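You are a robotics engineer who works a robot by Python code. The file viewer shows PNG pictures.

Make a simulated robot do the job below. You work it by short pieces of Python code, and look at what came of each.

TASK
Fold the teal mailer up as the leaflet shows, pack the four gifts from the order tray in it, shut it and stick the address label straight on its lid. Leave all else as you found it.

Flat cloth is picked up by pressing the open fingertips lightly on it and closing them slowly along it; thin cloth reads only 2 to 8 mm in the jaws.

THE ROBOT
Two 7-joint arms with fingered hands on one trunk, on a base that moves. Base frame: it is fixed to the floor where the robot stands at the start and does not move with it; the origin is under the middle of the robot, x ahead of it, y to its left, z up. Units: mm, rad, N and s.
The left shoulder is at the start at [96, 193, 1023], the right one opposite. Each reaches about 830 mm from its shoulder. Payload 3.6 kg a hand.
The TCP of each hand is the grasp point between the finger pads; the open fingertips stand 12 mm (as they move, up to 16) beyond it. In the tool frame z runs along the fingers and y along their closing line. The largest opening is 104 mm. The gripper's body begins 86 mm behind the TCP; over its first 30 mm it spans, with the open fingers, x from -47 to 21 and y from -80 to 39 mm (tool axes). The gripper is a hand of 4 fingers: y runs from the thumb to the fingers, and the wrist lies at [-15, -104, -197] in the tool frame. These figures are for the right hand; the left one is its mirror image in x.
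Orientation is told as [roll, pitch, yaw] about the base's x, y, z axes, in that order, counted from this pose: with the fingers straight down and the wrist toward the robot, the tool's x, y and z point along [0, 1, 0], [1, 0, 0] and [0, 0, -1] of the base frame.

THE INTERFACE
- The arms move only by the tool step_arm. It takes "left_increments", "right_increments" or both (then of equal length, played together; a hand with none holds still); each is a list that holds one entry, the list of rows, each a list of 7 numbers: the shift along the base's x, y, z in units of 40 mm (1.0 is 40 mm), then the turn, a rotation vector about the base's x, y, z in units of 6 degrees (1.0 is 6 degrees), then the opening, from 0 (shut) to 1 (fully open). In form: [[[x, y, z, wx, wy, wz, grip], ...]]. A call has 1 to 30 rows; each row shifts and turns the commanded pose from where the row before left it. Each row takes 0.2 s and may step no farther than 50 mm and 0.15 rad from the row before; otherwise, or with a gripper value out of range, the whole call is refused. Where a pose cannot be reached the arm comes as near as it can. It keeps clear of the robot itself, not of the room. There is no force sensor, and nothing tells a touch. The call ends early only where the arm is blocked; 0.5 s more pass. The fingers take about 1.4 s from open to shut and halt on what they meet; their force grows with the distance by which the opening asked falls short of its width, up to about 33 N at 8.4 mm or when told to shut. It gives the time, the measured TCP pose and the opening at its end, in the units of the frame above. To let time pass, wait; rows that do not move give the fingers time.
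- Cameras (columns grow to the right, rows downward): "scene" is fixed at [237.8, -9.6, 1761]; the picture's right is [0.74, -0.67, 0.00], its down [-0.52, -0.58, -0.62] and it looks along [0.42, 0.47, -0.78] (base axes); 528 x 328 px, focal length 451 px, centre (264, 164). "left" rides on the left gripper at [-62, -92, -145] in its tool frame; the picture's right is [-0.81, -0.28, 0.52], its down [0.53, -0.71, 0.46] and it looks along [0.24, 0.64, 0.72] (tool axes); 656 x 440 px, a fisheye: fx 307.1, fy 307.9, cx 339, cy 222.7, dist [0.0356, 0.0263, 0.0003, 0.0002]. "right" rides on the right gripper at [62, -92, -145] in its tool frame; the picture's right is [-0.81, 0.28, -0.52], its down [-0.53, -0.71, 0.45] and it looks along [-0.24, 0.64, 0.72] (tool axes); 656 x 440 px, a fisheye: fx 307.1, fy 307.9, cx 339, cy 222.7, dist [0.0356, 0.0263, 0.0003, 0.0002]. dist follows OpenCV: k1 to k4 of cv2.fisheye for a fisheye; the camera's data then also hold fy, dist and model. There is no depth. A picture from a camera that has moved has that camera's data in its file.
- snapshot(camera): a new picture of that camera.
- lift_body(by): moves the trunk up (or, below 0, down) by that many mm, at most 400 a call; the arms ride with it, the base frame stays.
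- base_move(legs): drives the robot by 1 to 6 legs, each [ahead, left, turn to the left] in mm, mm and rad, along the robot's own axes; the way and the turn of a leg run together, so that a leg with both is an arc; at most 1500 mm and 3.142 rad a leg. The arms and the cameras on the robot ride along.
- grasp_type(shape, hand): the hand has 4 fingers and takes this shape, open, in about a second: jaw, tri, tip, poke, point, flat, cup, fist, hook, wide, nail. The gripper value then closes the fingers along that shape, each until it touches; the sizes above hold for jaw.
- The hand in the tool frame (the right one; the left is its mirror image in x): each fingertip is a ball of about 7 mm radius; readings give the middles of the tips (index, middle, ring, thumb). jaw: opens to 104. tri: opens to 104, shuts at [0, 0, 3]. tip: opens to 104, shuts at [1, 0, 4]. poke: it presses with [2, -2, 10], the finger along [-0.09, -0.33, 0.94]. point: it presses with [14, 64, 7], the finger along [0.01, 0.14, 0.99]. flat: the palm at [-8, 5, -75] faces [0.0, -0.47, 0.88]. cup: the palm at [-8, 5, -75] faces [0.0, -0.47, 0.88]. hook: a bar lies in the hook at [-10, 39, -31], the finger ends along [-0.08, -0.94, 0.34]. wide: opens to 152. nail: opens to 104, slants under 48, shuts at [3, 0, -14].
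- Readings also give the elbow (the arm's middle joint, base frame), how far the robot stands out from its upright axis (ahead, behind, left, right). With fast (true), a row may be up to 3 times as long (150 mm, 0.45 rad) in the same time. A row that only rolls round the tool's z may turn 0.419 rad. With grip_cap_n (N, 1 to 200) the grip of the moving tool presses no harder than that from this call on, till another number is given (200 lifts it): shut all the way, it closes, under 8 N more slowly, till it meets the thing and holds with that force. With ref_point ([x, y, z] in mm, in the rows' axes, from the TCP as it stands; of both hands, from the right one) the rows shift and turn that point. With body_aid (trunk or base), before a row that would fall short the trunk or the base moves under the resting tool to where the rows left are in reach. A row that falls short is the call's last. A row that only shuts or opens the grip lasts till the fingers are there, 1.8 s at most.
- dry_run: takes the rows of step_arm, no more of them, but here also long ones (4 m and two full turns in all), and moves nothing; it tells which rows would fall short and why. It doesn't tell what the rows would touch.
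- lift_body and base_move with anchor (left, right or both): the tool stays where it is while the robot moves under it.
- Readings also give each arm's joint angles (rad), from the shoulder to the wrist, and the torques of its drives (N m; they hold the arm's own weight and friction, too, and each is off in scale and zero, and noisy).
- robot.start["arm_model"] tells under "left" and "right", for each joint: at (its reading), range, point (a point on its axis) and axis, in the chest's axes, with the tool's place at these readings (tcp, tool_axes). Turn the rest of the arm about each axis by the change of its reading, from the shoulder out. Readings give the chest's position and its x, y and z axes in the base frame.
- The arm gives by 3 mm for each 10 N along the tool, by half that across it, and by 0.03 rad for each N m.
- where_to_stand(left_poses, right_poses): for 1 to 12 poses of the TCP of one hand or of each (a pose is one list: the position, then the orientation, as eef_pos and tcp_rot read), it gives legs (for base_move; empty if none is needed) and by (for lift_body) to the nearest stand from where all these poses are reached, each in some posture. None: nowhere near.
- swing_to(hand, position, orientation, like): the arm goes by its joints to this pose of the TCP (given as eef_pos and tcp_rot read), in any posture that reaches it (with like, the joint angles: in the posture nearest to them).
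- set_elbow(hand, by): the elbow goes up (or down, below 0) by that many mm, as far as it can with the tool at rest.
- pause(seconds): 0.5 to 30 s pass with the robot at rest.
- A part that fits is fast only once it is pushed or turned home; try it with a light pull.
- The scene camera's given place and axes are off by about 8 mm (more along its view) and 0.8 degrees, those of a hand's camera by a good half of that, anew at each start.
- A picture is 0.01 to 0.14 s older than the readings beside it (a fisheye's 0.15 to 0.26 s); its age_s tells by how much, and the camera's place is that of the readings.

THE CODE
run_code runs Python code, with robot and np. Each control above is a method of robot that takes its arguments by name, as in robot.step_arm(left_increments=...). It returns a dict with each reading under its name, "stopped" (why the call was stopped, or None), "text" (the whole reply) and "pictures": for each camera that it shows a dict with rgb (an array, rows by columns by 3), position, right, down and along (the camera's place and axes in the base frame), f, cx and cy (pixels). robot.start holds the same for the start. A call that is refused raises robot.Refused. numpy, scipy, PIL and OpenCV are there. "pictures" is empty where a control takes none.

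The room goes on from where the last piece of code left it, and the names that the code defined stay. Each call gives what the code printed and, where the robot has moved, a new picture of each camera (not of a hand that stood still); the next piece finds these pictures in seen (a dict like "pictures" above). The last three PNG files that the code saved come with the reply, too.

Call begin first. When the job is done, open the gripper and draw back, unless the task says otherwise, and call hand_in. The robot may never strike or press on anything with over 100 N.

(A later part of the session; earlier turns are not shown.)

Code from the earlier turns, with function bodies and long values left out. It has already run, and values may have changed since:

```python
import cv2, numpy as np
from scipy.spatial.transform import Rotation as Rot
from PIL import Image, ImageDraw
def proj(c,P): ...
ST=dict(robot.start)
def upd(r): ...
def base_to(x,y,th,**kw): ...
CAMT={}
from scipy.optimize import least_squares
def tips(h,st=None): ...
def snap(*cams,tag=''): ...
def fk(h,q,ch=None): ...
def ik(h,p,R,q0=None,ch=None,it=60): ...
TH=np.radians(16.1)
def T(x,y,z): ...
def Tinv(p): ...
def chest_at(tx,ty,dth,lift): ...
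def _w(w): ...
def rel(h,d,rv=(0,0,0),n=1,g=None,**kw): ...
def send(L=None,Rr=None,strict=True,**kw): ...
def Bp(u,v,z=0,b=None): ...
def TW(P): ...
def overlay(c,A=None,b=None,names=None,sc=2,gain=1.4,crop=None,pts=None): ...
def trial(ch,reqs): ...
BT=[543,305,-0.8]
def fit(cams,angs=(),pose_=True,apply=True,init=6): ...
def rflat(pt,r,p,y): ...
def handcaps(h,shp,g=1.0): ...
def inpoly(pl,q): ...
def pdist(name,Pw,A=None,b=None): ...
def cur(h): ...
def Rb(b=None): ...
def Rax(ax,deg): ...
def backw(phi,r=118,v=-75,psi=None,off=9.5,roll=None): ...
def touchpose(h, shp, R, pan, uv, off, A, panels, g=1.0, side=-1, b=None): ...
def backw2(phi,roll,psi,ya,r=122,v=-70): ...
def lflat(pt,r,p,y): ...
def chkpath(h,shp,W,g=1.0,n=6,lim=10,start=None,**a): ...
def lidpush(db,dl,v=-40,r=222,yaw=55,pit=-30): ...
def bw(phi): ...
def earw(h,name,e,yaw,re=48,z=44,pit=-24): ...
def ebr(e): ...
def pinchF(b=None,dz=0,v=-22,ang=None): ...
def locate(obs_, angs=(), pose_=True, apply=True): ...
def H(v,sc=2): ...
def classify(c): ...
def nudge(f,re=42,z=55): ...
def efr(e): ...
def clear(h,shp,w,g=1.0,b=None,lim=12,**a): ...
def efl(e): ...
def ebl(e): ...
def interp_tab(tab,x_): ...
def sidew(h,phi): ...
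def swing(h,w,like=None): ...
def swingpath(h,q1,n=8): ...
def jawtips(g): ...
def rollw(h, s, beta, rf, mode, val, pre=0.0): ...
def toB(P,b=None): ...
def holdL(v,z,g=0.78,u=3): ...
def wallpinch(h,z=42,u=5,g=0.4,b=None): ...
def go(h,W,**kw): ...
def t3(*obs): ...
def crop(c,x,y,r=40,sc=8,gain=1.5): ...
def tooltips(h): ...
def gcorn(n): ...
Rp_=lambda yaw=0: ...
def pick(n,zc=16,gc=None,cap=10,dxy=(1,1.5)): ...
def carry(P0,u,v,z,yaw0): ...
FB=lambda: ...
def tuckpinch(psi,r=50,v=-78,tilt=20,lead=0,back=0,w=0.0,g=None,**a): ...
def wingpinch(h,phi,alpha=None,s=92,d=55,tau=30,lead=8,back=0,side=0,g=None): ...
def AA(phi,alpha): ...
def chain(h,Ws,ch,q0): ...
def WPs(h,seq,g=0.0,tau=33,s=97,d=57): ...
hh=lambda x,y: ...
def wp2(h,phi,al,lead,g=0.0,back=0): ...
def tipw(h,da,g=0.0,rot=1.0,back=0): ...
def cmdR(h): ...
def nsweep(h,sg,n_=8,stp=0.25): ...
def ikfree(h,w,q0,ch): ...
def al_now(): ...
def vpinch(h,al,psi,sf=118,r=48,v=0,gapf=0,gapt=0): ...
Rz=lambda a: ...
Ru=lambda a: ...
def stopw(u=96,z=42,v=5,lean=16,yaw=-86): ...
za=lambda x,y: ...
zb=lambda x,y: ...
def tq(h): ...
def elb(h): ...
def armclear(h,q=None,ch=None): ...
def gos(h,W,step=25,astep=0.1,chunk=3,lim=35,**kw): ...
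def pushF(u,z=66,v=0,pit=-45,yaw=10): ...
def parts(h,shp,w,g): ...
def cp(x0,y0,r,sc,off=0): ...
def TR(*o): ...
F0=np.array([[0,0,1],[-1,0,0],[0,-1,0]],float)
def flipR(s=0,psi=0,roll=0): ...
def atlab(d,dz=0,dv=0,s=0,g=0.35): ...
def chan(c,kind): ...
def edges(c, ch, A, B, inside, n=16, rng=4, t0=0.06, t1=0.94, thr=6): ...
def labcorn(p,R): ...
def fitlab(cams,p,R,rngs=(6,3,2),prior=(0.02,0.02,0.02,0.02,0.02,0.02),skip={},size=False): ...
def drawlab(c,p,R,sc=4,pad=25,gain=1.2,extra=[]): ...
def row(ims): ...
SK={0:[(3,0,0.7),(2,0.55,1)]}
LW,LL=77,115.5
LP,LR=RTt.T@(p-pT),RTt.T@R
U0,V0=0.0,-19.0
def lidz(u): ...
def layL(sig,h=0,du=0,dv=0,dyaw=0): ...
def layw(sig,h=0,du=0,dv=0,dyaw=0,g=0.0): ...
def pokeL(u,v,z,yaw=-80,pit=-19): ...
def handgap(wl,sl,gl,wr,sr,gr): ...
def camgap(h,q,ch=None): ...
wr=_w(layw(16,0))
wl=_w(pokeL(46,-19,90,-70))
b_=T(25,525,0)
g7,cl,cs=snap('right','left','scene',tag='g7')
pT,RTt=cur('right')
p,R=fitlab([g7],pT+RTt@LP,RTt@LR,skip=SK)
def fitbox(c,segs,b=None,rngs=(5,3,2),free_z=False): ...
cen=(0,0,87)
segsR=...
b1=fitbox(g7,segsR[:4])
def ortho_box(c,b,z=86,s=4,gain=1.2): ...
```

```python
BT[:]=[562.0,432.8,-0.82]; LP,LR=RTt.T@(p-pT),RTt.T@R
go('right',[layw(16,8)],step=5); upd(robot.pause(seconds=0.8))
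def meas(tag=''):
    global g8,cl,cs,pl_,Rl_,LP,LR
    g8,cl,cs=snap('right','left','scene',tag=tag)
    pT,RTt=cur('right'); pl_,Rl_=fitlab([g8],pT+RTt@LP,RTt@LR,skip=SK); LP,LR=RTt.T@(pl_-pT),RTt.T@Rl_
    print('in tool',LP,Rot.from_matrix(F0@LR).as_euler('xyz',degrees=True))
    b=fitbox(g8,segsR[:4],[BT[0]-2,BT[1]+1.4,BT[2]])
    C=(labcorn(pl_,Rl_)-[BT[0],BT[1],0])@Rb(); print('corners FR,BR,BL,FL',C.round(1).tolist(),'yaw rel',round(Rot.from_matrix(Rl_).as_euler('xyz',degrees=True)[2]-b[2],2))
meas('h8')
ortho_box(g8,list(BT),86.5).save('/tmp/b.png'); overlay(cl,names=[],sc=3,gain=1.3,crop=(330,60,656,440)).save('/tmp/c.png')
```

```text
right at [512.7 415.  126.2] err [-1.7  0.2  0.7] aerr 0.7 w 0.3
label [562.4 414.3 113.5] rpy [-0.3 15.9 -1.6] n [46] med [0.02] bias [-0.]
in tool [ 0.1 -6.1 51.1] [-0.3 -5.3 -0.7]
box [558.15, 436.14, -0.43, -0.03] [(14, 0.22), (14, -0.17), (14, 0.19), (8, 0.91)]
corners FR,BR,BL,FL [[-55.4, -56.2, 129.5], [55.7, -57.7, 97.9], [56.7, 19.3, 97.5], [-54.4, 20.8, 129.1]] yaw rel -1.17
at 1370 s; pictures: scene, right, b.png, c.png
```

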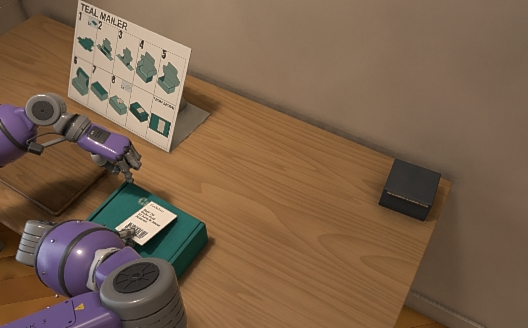

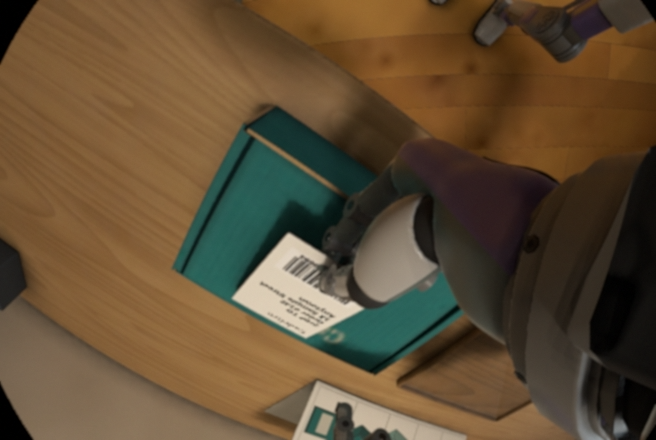

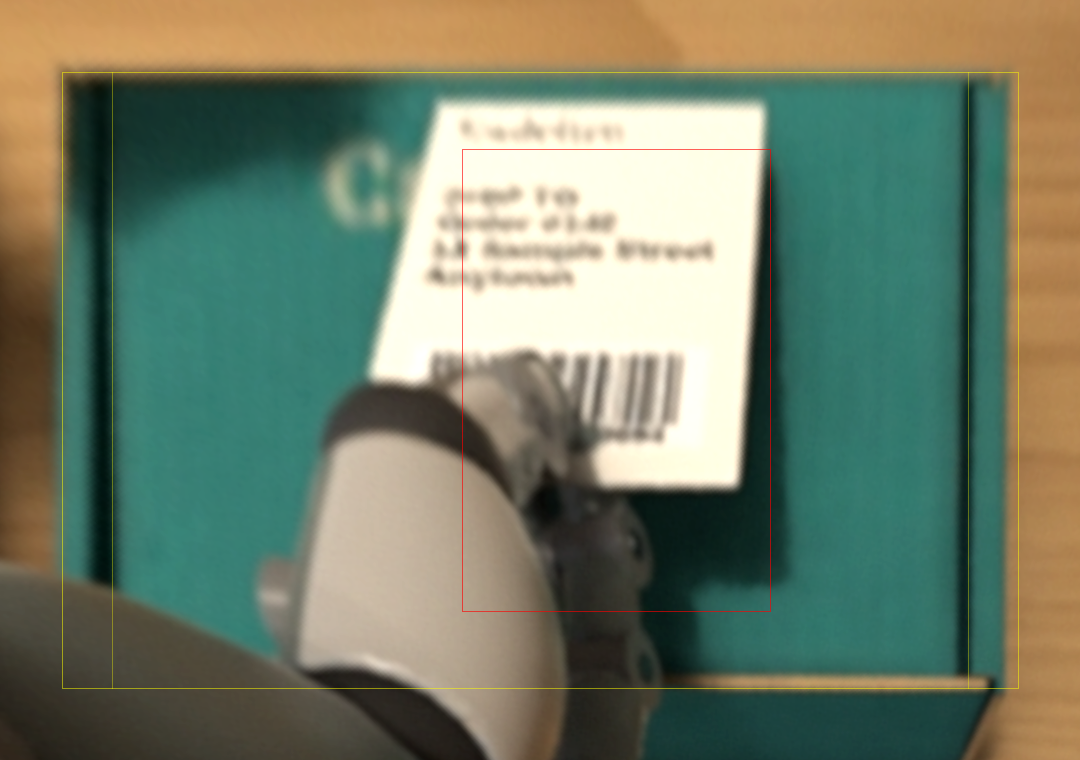

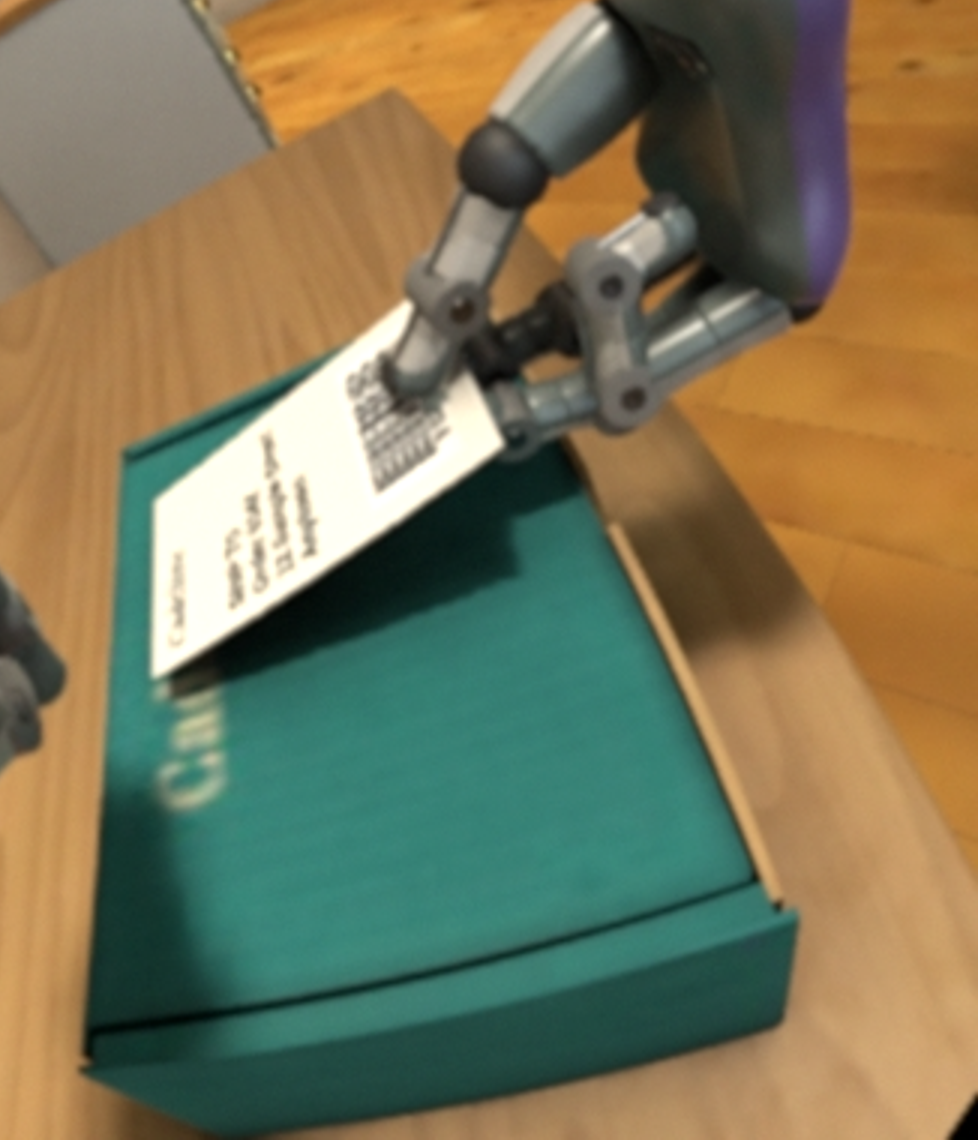

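```python
def meas(tag=''):
    global g8,cl,cs,pl_,Rl_,LP,LR,bm
    g8,cl,cs=snap('right','left','scene',tag=tag)
    pT,RTt=cur('right'); pl_,Rl_=fitlab([g8],pT+RTt@LP,RTt@LR,skip=SK); LP,LR=RTt.T@(pl_-pT),RTt.T@Rl_
    print('in tool',LP,Rot.from_matrix(F0@LR).as_euler('xyz',degrees=True))
    b=fitbox(g8,segsR[:4],[BT[0]-2,BT[1]+1.4,BT[2]]); bm=[b[0]+2,b[1]-1.4,b[2]]
    C=(labcorn(pl_,Rl_)-[bm[0],bm[1],0])@Rb(bm); print('corners FR,BR,BL,FL',C.round(1).tolist(),'rel rpy',Rot.from_matrix(Rb(bm).T@Rl_).as_euler('xyz',degrees=True).round(2).tolist(),'far u,v,h',((C[1]+C[2])/2-[U0+LL/2,V0,lidz(U0+LL/2)]).round(1))
def servo(sig,h,**kw):
    Rd=Rb(bm)@Rot.from_euler('y',sig,degrees=True).as_matrix(); pd=Bp(U0+LL/2,V0,lidz(U0+LL/2)+h,bm)-Rd@[LL/2,0,0]
    dR=Rd@Rl_.T; pc,Rc=cmdR('right'); pT,_=cur('right'); pn=pd+dR@(pT-pl_)
    print('move',pn-pT,np.degrees(Rot.from_matrix(dR).as_rotvec()))
    go('right',[(pc+pn-pT,dR@Rc,0.0)],step=3,quiet=True); upd(robot.pause(seconds=0.8))
b=fitbox(g8,segsR[:4],[BT[0]-2,BT[1]+1.4,BT[2]]); bm=[b[0]+2,b[1]-1.4,b[2]]
servo(16,4); meas('h4')
ortho_box(g8,bm,86.5).save('/tmp/b.png'); overlay(cl,names=[],sc=3,gain=1.3,crop=(330,60,656,440)).save('/tmp/c.png')
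```

```text
box [558.15, 436.14, -0.43, -0.03] [(14, 0.22), (14, -0.17), (14, 0.19), (8, 0.91)]
move [-0.1  0.4 -6.4] [0.3 0.1 1.1]
label [561.9 414.1 105.6] rpy [ 0.2 16.1 -0. ] n [46] med [0.02] bias [-0.]
in tool [ 0.1 -4.7 52.1] [-0.2 -5.2 -0.8]
box [557.45, 434.83, -0.52, -0.03] [(14, 0.19), (14, -0.14), (14, 0.19), (8, 1.39)]
corners FR,BR,BL,FL [[-52.6, -58.3, 121.5], [58.4, -57.4, 89.5], [57.8, 19.6, 89.7], [-53.2, 18.7, 121.8]] rel rpy [0.17, 16.12, 0.49] far u,v,h [0.3 0.1 2.4]
at 1371 s; pictures: scene, right, b.png, c.png
```

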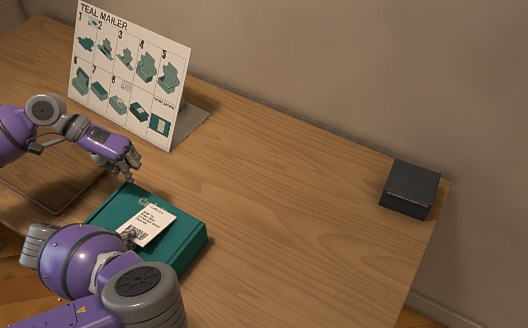

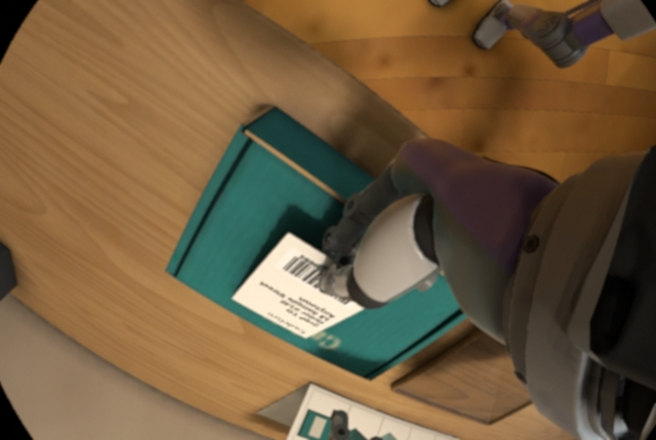

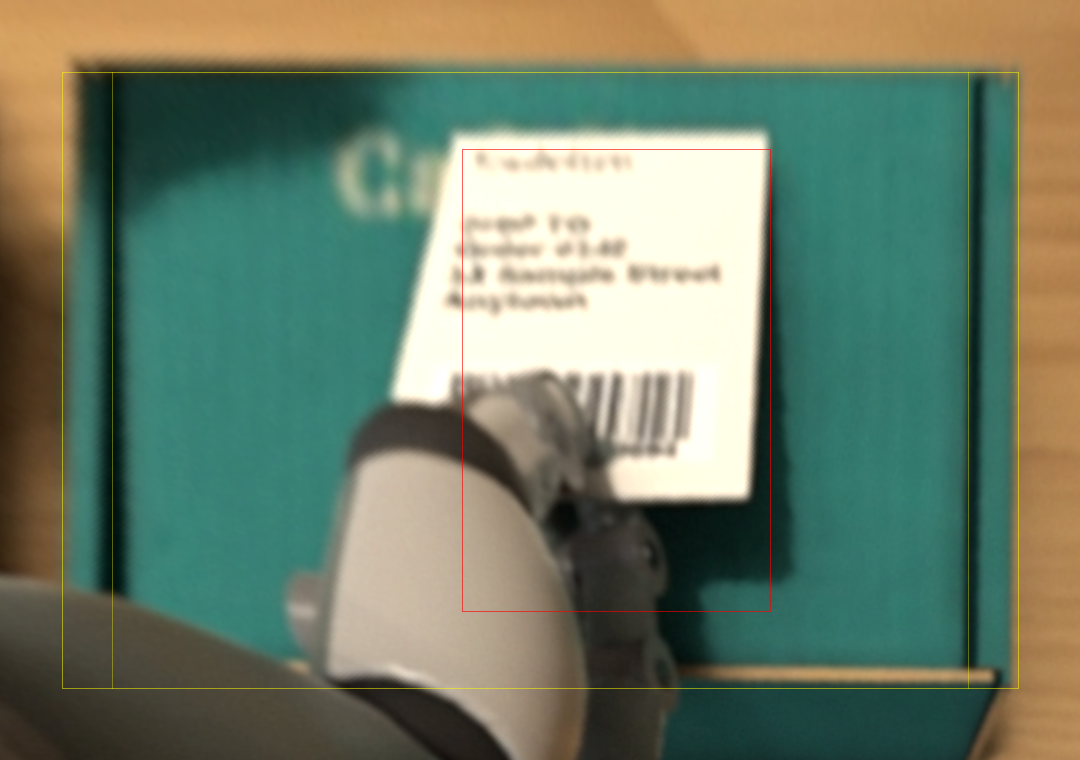

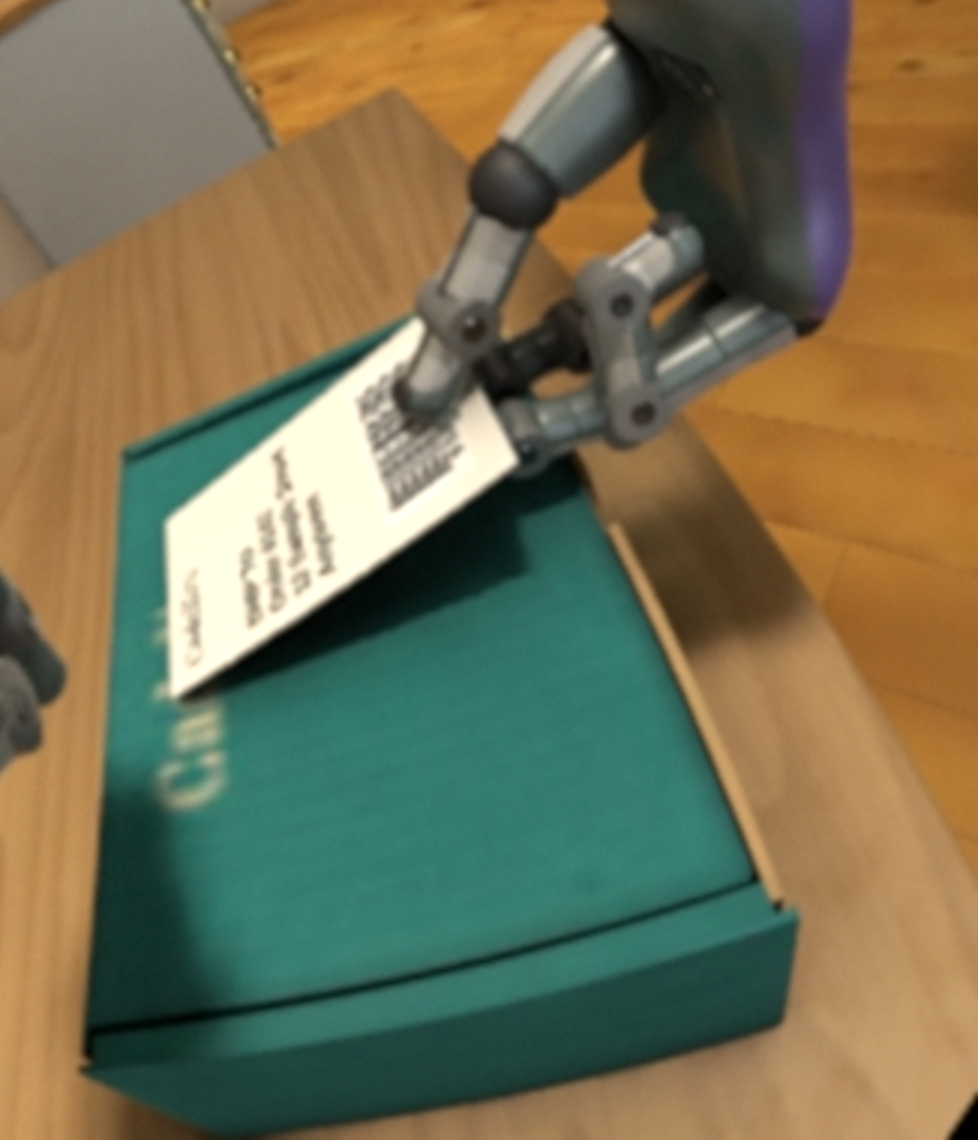

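```python
BT[:]=[bm[0]+1,bm[1]+0.5,bm[2]]
servo(15.5,0.0); meas('h0')
gos('left',[pokeL(48,-19,140,-75),pokeL(48,-19,108,-75)],step=12); upd(robot.pause(seconds=0.6))
meas('h0b'); print(((Tinv(tips('left'))[0]-[bm[0],bm[1],0])@Rb(bm)),handgap(cur('left'),'poke',0,cur('right'),'tri',0))
overlay(g8,names=[],sc=4,gain=1.2,crop=(150,150,480,440)).save('/tmp/b.png'); overlay(cl,names=[],sc=2,gain=1.3).save('/tmp/c.png')
```

```text
move [-0.7  0.8 -3.6] [-0.2 -0.6 -0.4]
label [562.3 413.8 103.7] rpy [-0.3 15.3 -0.6] n [46] med [0.03] bias [-0.]
in tool [ 1.5 -5.9 51.3] [-0.5 -5.4 -0.9]
box [558.66, 434.26, -0.58, -0.03] [(14, 0.17), (14, -0.2), (14, 0.2), (8, 0.61)]
corners FR,BR,BL,FL [[-53.8, -57.5, 119.1], [57.6, -57.6, 88.6], [57.5, 19.4, 88.3], [-53.9, 19.5, 118.8]] rel rpy [-0.26, 15.31, -0.03] far u,v,h [-0.2 -0.1  1.3]
left at [607.8 414.7 118.3] err [-2.6  0.6 -0.2] elbow [340. 733. 246.] minclear 124 {'box': 103, 'table': 170, 'tray': 149, 'leaflet': 172, 'disp': 605} [ 1.3  0.1 -0.8  1.1  1.3 -1.  -0.8]
label [562.1 413.7 104.1] rpy [-0.3 15.5 -0.6] n [46] med [0.03] bias [-0.]
in tool [ 1.4 -6.3 50.9] [-0.6 -5.3 -0.7]
box [558.64, 434.06, -0.52, -0.14] [(14, 0.38), (14, -0.2), (14, 0.23), (11, 3.03)]
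corners FR,BR,BL,FL [[-54.0, -57.4, 119.7], [57.3, -57.5, 88.9], [57.3, 19.5, 88.5], [-54.0, 19.6, 119.4]] rel rpy [-0.27, 15.47, -0.06] far u,v,h [-0.5  0.   1.6]
[ 45.4 -18.6 115.3] (62, np.str_('thumb'), np.str_('thumb'))
at 1377 s; pictures: scene, right, left, b.png, c.png
```

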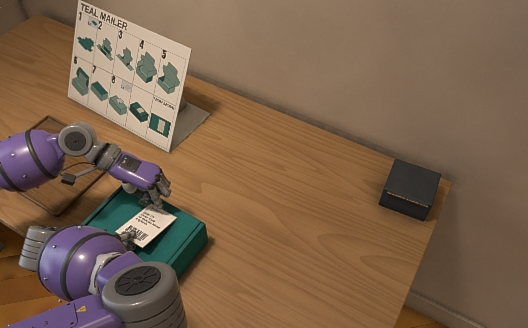

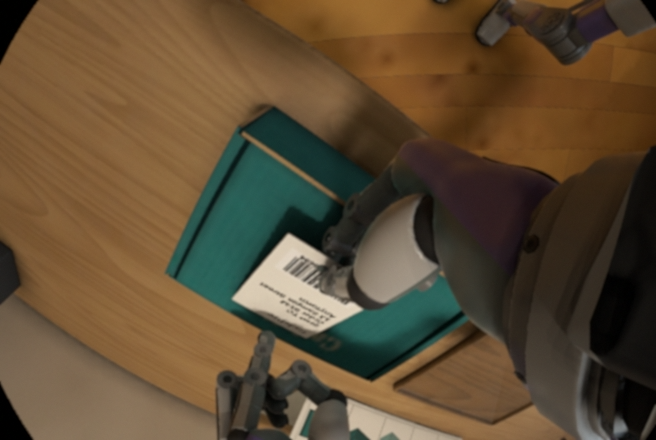

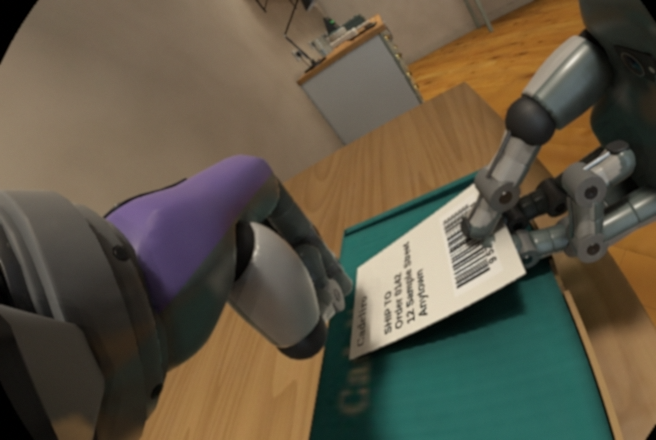

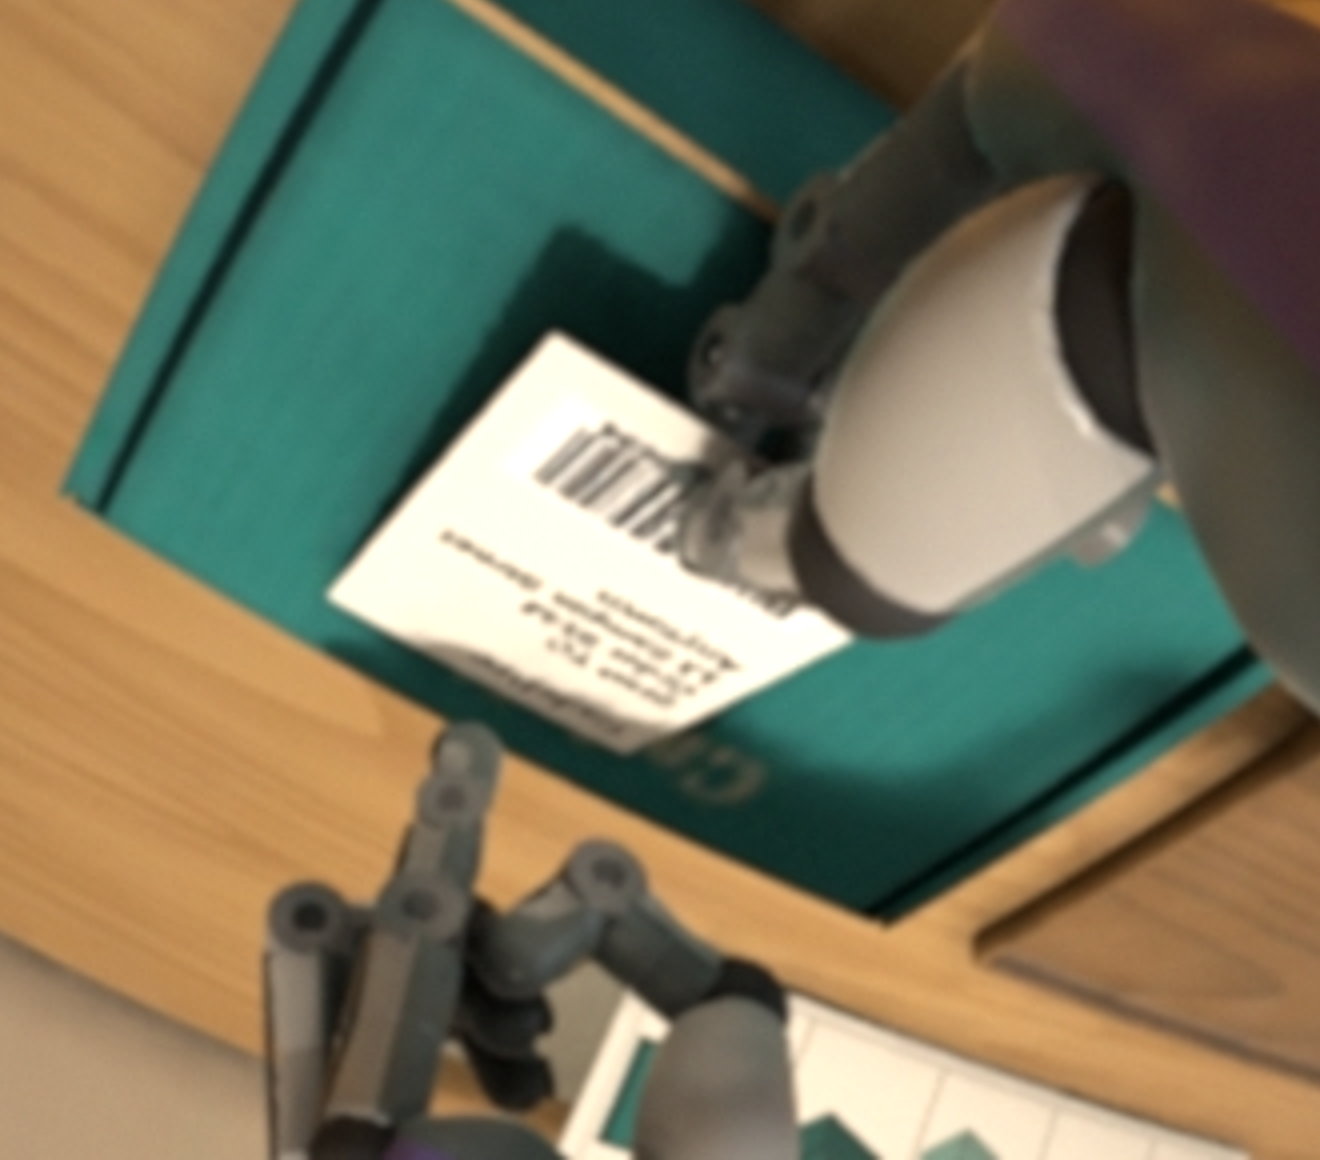

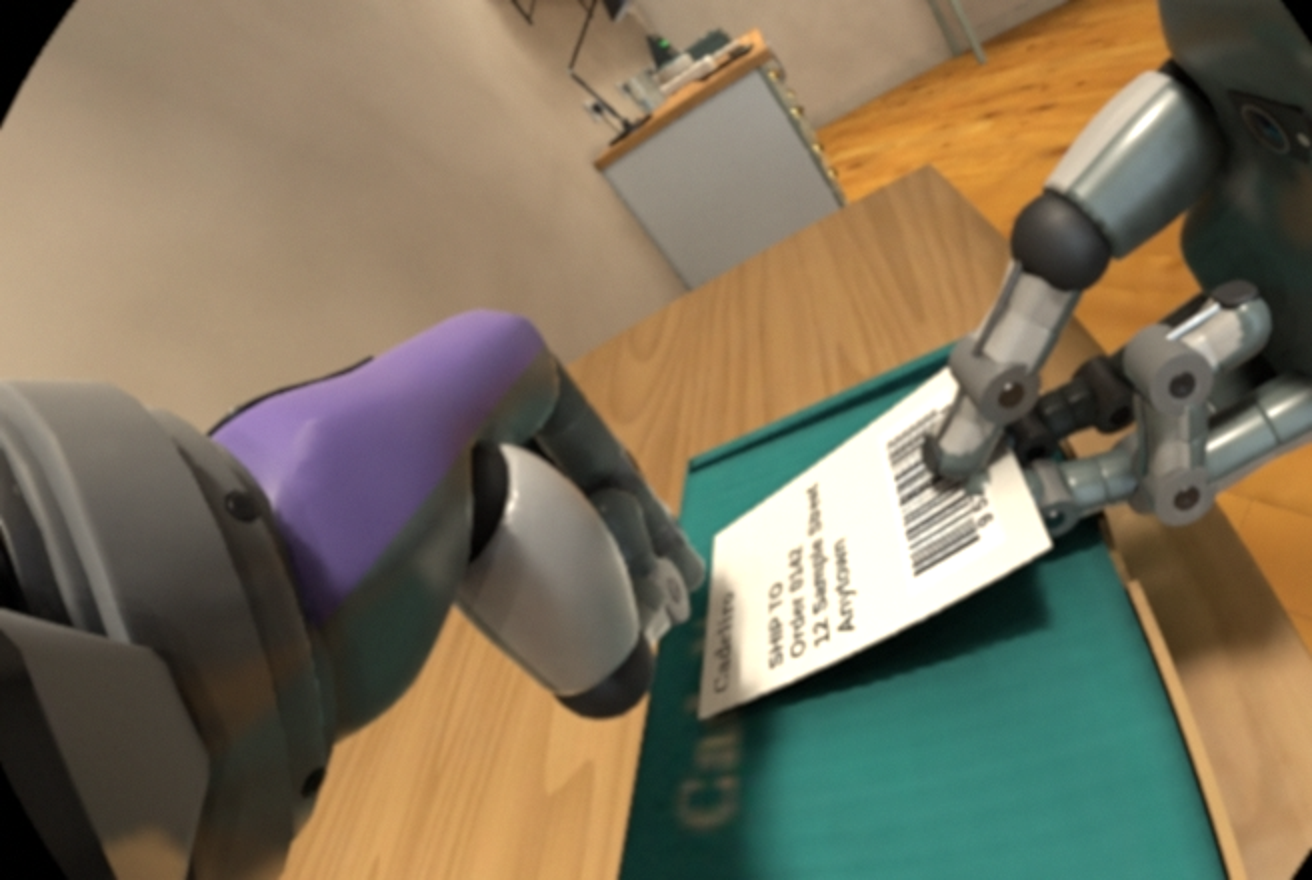

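```python
go('left',[pokeL(51,-19,96,-75)],step=5,quiet=True); upd(robot.pause(seconds=0.5))
def ltip(): return ((Tinv(tips('left'))[0]-[bm[0],bm[1],0])@Rb(bm)).round(1)
print(ltip(),cur('left')[0]-cmdR('left')[0],ST['left_joint torques'])
for z in (92,89.5,87):
    go('left',[pokeL(51,-19,z,-75)],step=2,quiet=True); upd(robot.pause(seconds=0.5)); print(z,ltip(),cur('left')[0]-cmdR('left')[0],ST['left_joint torques'])
SK={0:[(3,0,0.7),(2,0.55,1),(1,0.3,0.8)]}
segsR[3]=((10,119.5,86.5),(74,119.5,86.5),cen)
meas('pin')
overlay(g8,names=[],sc=4,gain=1.2,crop=(150,150,480,440)).save('/tmp/b.png'); overlay(cl,names=[],sc=2,gain=1.3).save('/tmp/c.png')
```

```text
[ 48.8 -15.3 103.7] [-2.4  3.8  0.3] [15.5, -1.11, 3.12, 4.79, 0.53, 0.45, -0.01]
92 [ 49.2 -17.1  98.8] [-2.1  2.  -0.6] [15.69, -1.93, 2.95, 4.92, 0.53, 0.43, -0.02]
89.5 [ 49.1 -16.4  96.2] [-2.1  2.7 -0.7] [15.64, -1.55, 3.09, 4.73, 0.58, 0.43, -0.04]
87 [ 49.8 -17.3  94.2] [-1.4  1.8 -0.2] [15.3, -1.58, 2.98, 4.68, 0.54, 0.4, -0.01]
label [561.7 413.5 103.1] rpy [ 0.6 17.2 -0.4] n [37] med [0.03] bias [-0.]
in tool [ 1.7 -5.2 50.9] [ 0.2 -3.5 -0.6]
box [562.73, 433.49, -0.59, -3.32] [(14, 0.36), (14, -0.24), (14, 0.28), (14, 1.03)]
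corners FR,BR,BL,FL [[-58.0, -57.3, 119.8], [52.3, -56.9, 85.7], [52.3, 20.0, 86.4], [-58.0, 19.7, 120.6]] rel rpy [0.58, 17.19, 0.18] far u,v,h [-5.4  0.5 -1.1]
at 1382 s; pictures: scene, left, b.png, c.png
```

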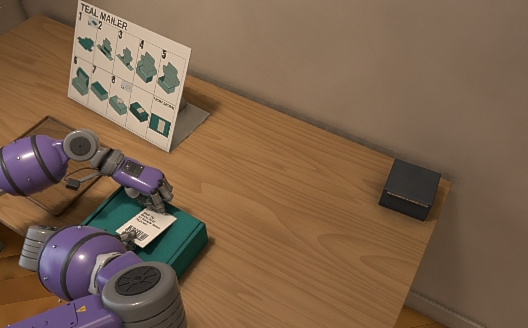

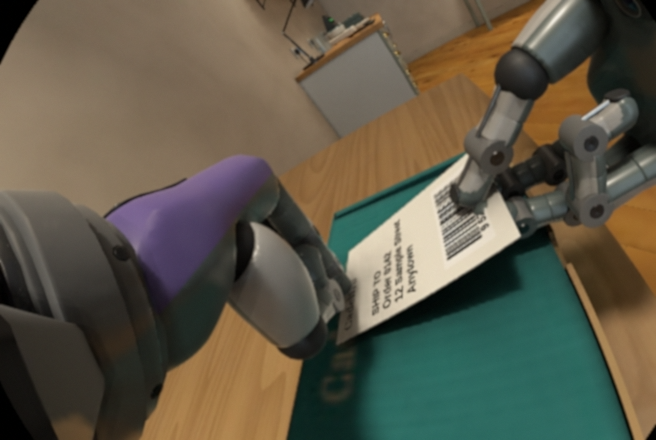

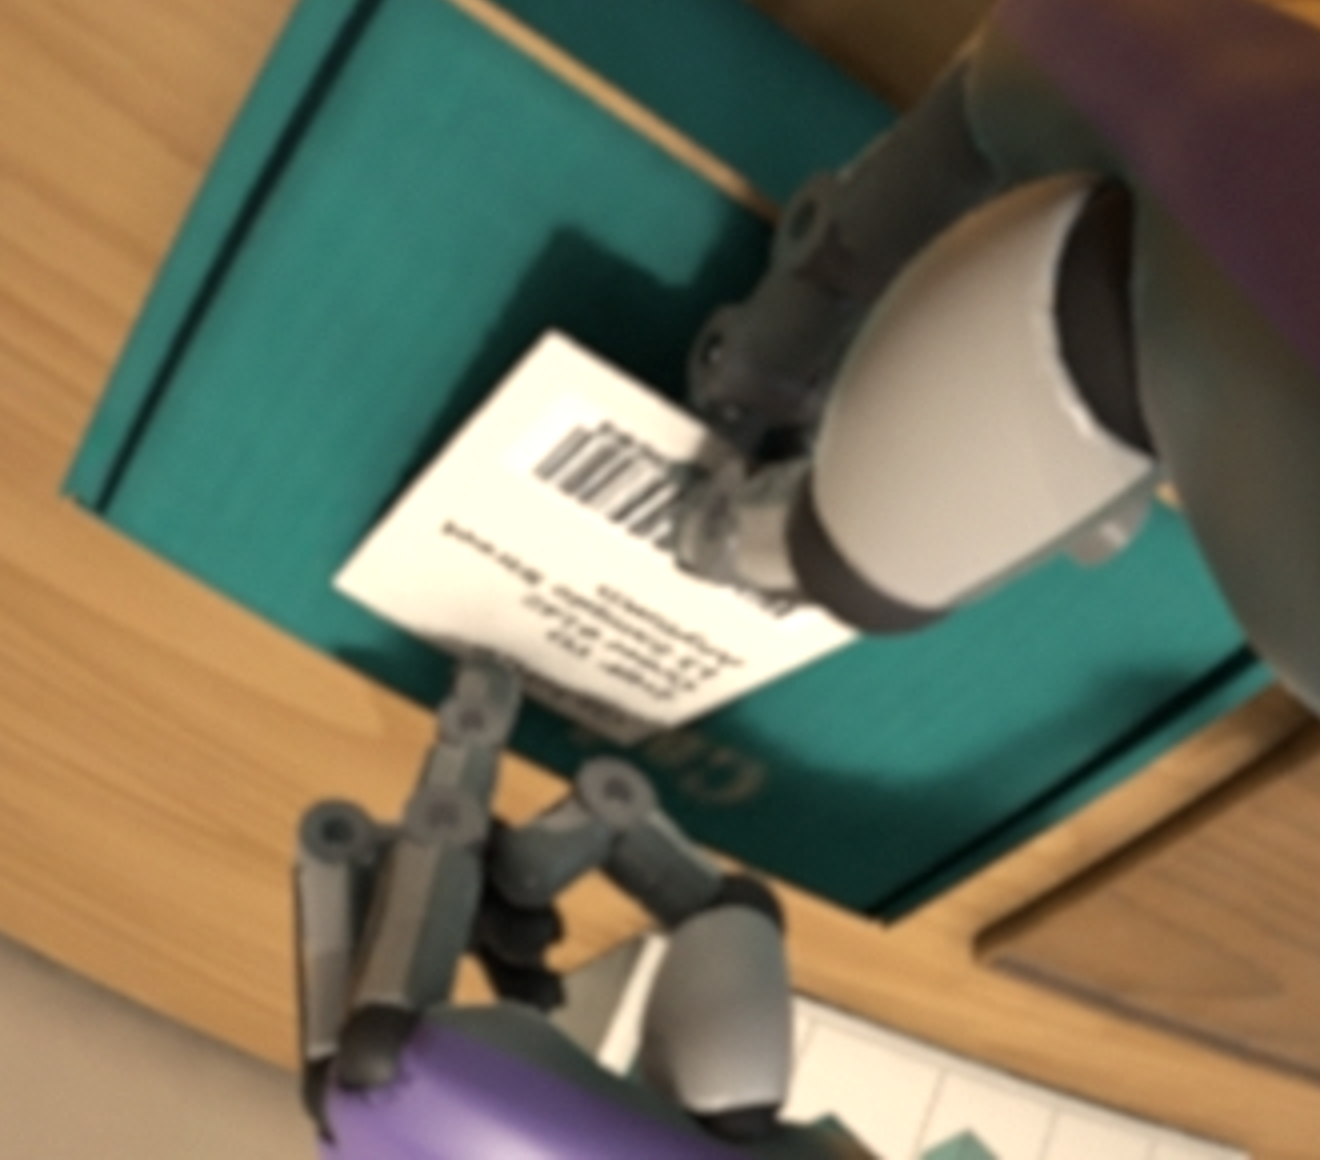

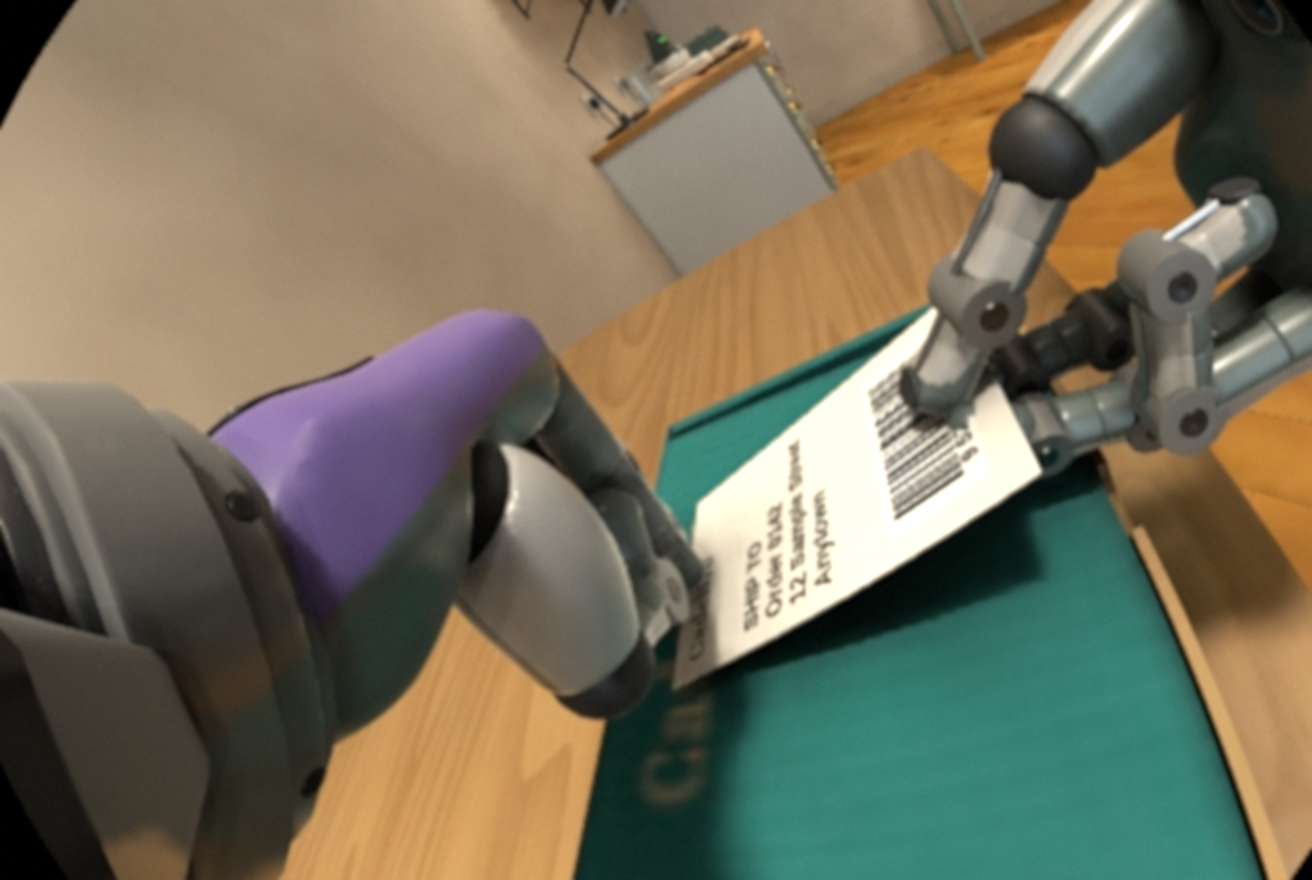

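```python
for z in (85,83):
    go('left',[pokeL(51,-19,z,-75)],step=2,quiet=True); upd(robot.pause(seconds=0.5)); e=cur('left')[0]-cmdR('left')[0]; print(z,ltip(),e,ST['left_joint torques'])
    if e[2]>1.2: break
meas('pin2')
row([ortho_box(g8,[561.5,433.5,-0.55],84.5)]).save('/tmp/b.png'); ortho_box(cl,[561.5,433.5,-0.55],84.5).save('/tmp/c.png')
```

```text
85 [ 44.7 -15.9  93. ] [-2.4  2.6  0.6] [14.68, -1.22, 2.54, 4.42, 0.45, 0.32, -0.01]
83 [ 47.2 -17.8  93.8] [-0.6  1.9  2.9] [12.38, -1.38, 1.28, 3.52, 0.11, -0.19, -0.07]
label [561.1 413.5 102.8] rpy [-0.2 17.6 -0.5] n [38] med [0.03] bias [-0.]
in tool [ 1.8 -4.8 50.7] [-0.5 -3.  -0.8]
box [563.2, 433.51, -0.77, -3.3] [(14, 0.2), (14, -0.2), (13, 0.5), (14, 0.99)]
corners FR,BR,BL,FL [[-58.6, -57.4, 120.4], [51.5, -56.9, 85.5], [51.0, 20.1, 85.2], [-59.1, 19.6, 120.2]] rel rpy [-0.22, 17.62, 0.28] far u,v,h [-6.5  0.6 -1.8]
at 1384 s; pictures: scene, b.png, c.png
```

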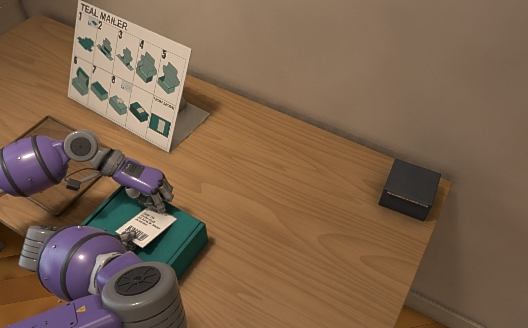

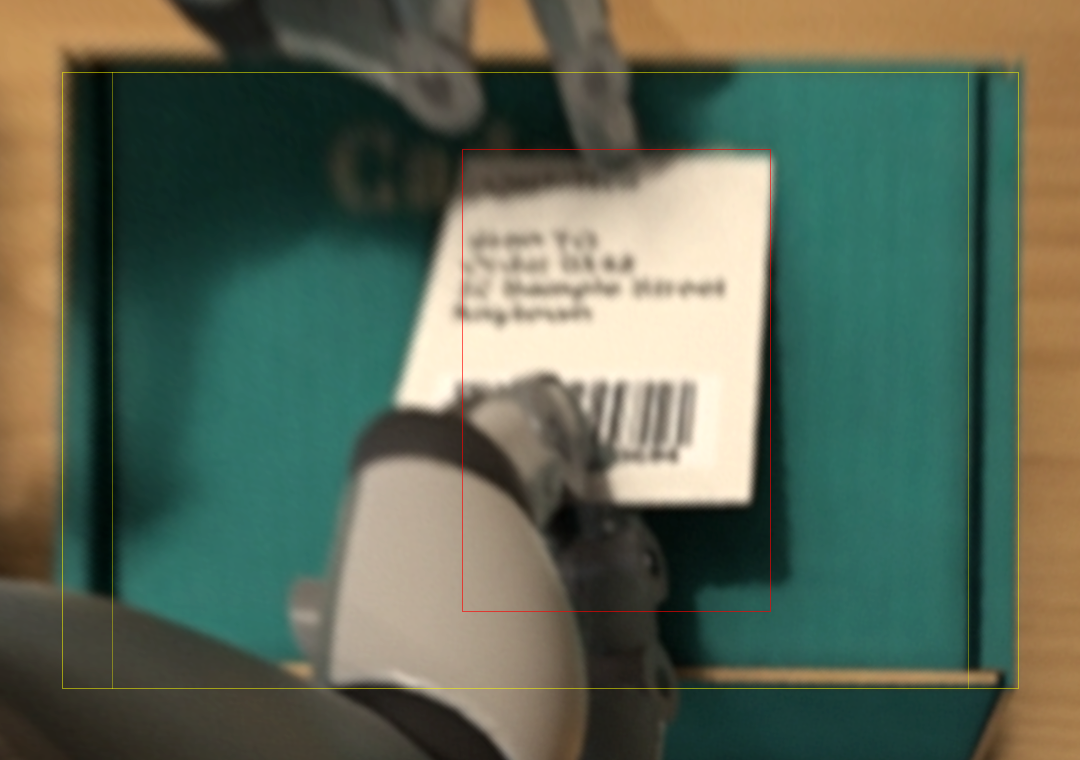

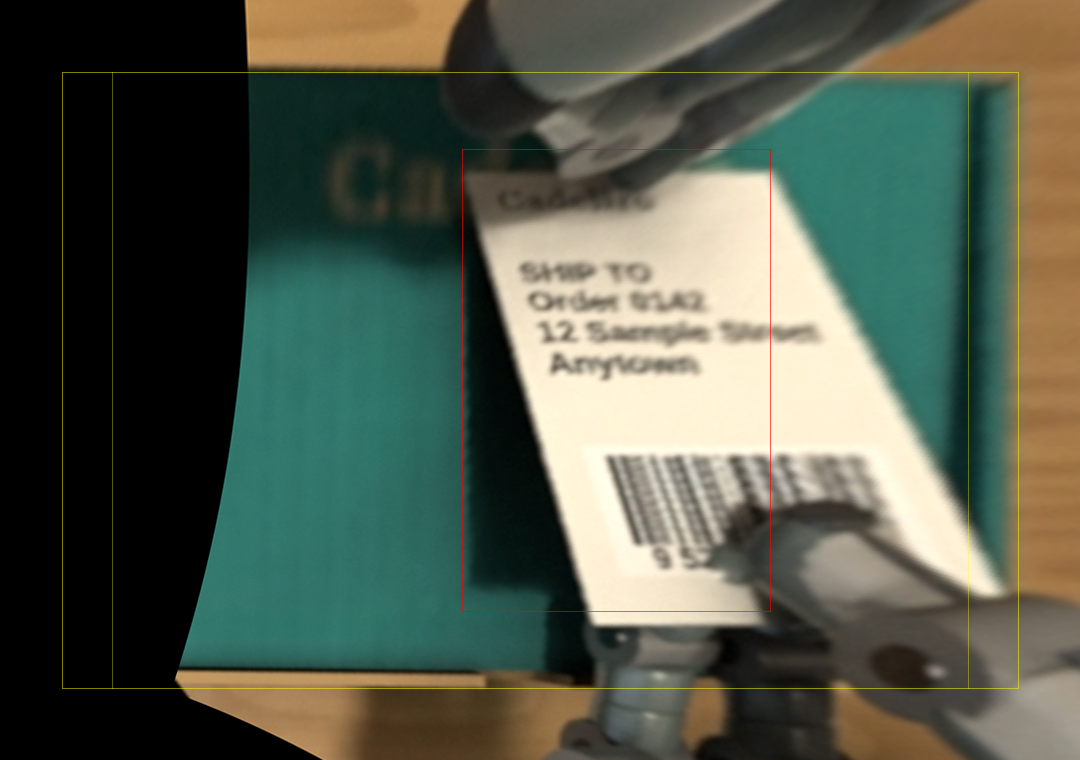

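```python
send(None,[[0,0,0,0,0,0,g] for g in (0.04,0.07,0.1,0.1)]); upd(robot.pause(seconds=0.6))
c1=snap('left')
rel('right',(-10,0,-1),n=5,g=0.1); upd(robot.pause(seconds=0.6)); c2=snap('left')
print(ltip(),cur('left')[0]-cmdR('left')[0],ST['left_joint torques'],ST['right_width'])
row([overlay(c,names=[],sc=3,gain=1.2,crop=(320,100,656,380)) for c in (c1,c2)]).save('/tmp/c.png')
```

```text
[41.2 -8.3 94.5] [-0.9  1.9  2.5] [13.08, -0.81, 1.72, 3.51, 0.08, -0.1, -0.04] 11.0
at 1388 s; pictures: scene, right
```

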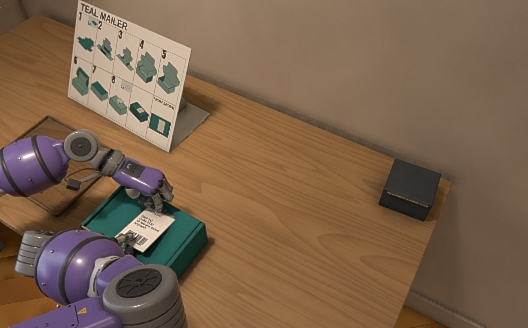

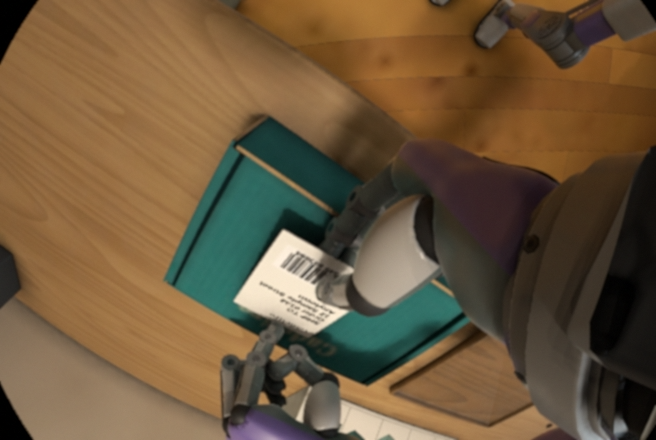

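```python
upd(robot.pause(seconds=0.5)); g8,cl=snap('right','left'); print(ltip(),np.round(tooltips('left'),1))
row([overlay(c,names=[],sc=2,gain=1.2,crop=(320,100,656,400)) for c in (c1,cl)]).save('/tmp/c2.png')
ortho_box(g8,[561.5,433.5,-0.55],84.5).save('/tmp/b.png'); ortho_box(cl,[561.5,433.5,-0.55],84.5).save('/tmp/a.png')
```

```text
[41.  -8.  94.1] [[ -4.7  -9.   -1. ]
 [  9.1  -3.9 -46.7]
 [ 24.   -6.5 -55.6]
 [ -5.   -3.8 -41.4]]
at 1389 s; pictures: scene, c2.png, b.png, a.png
```

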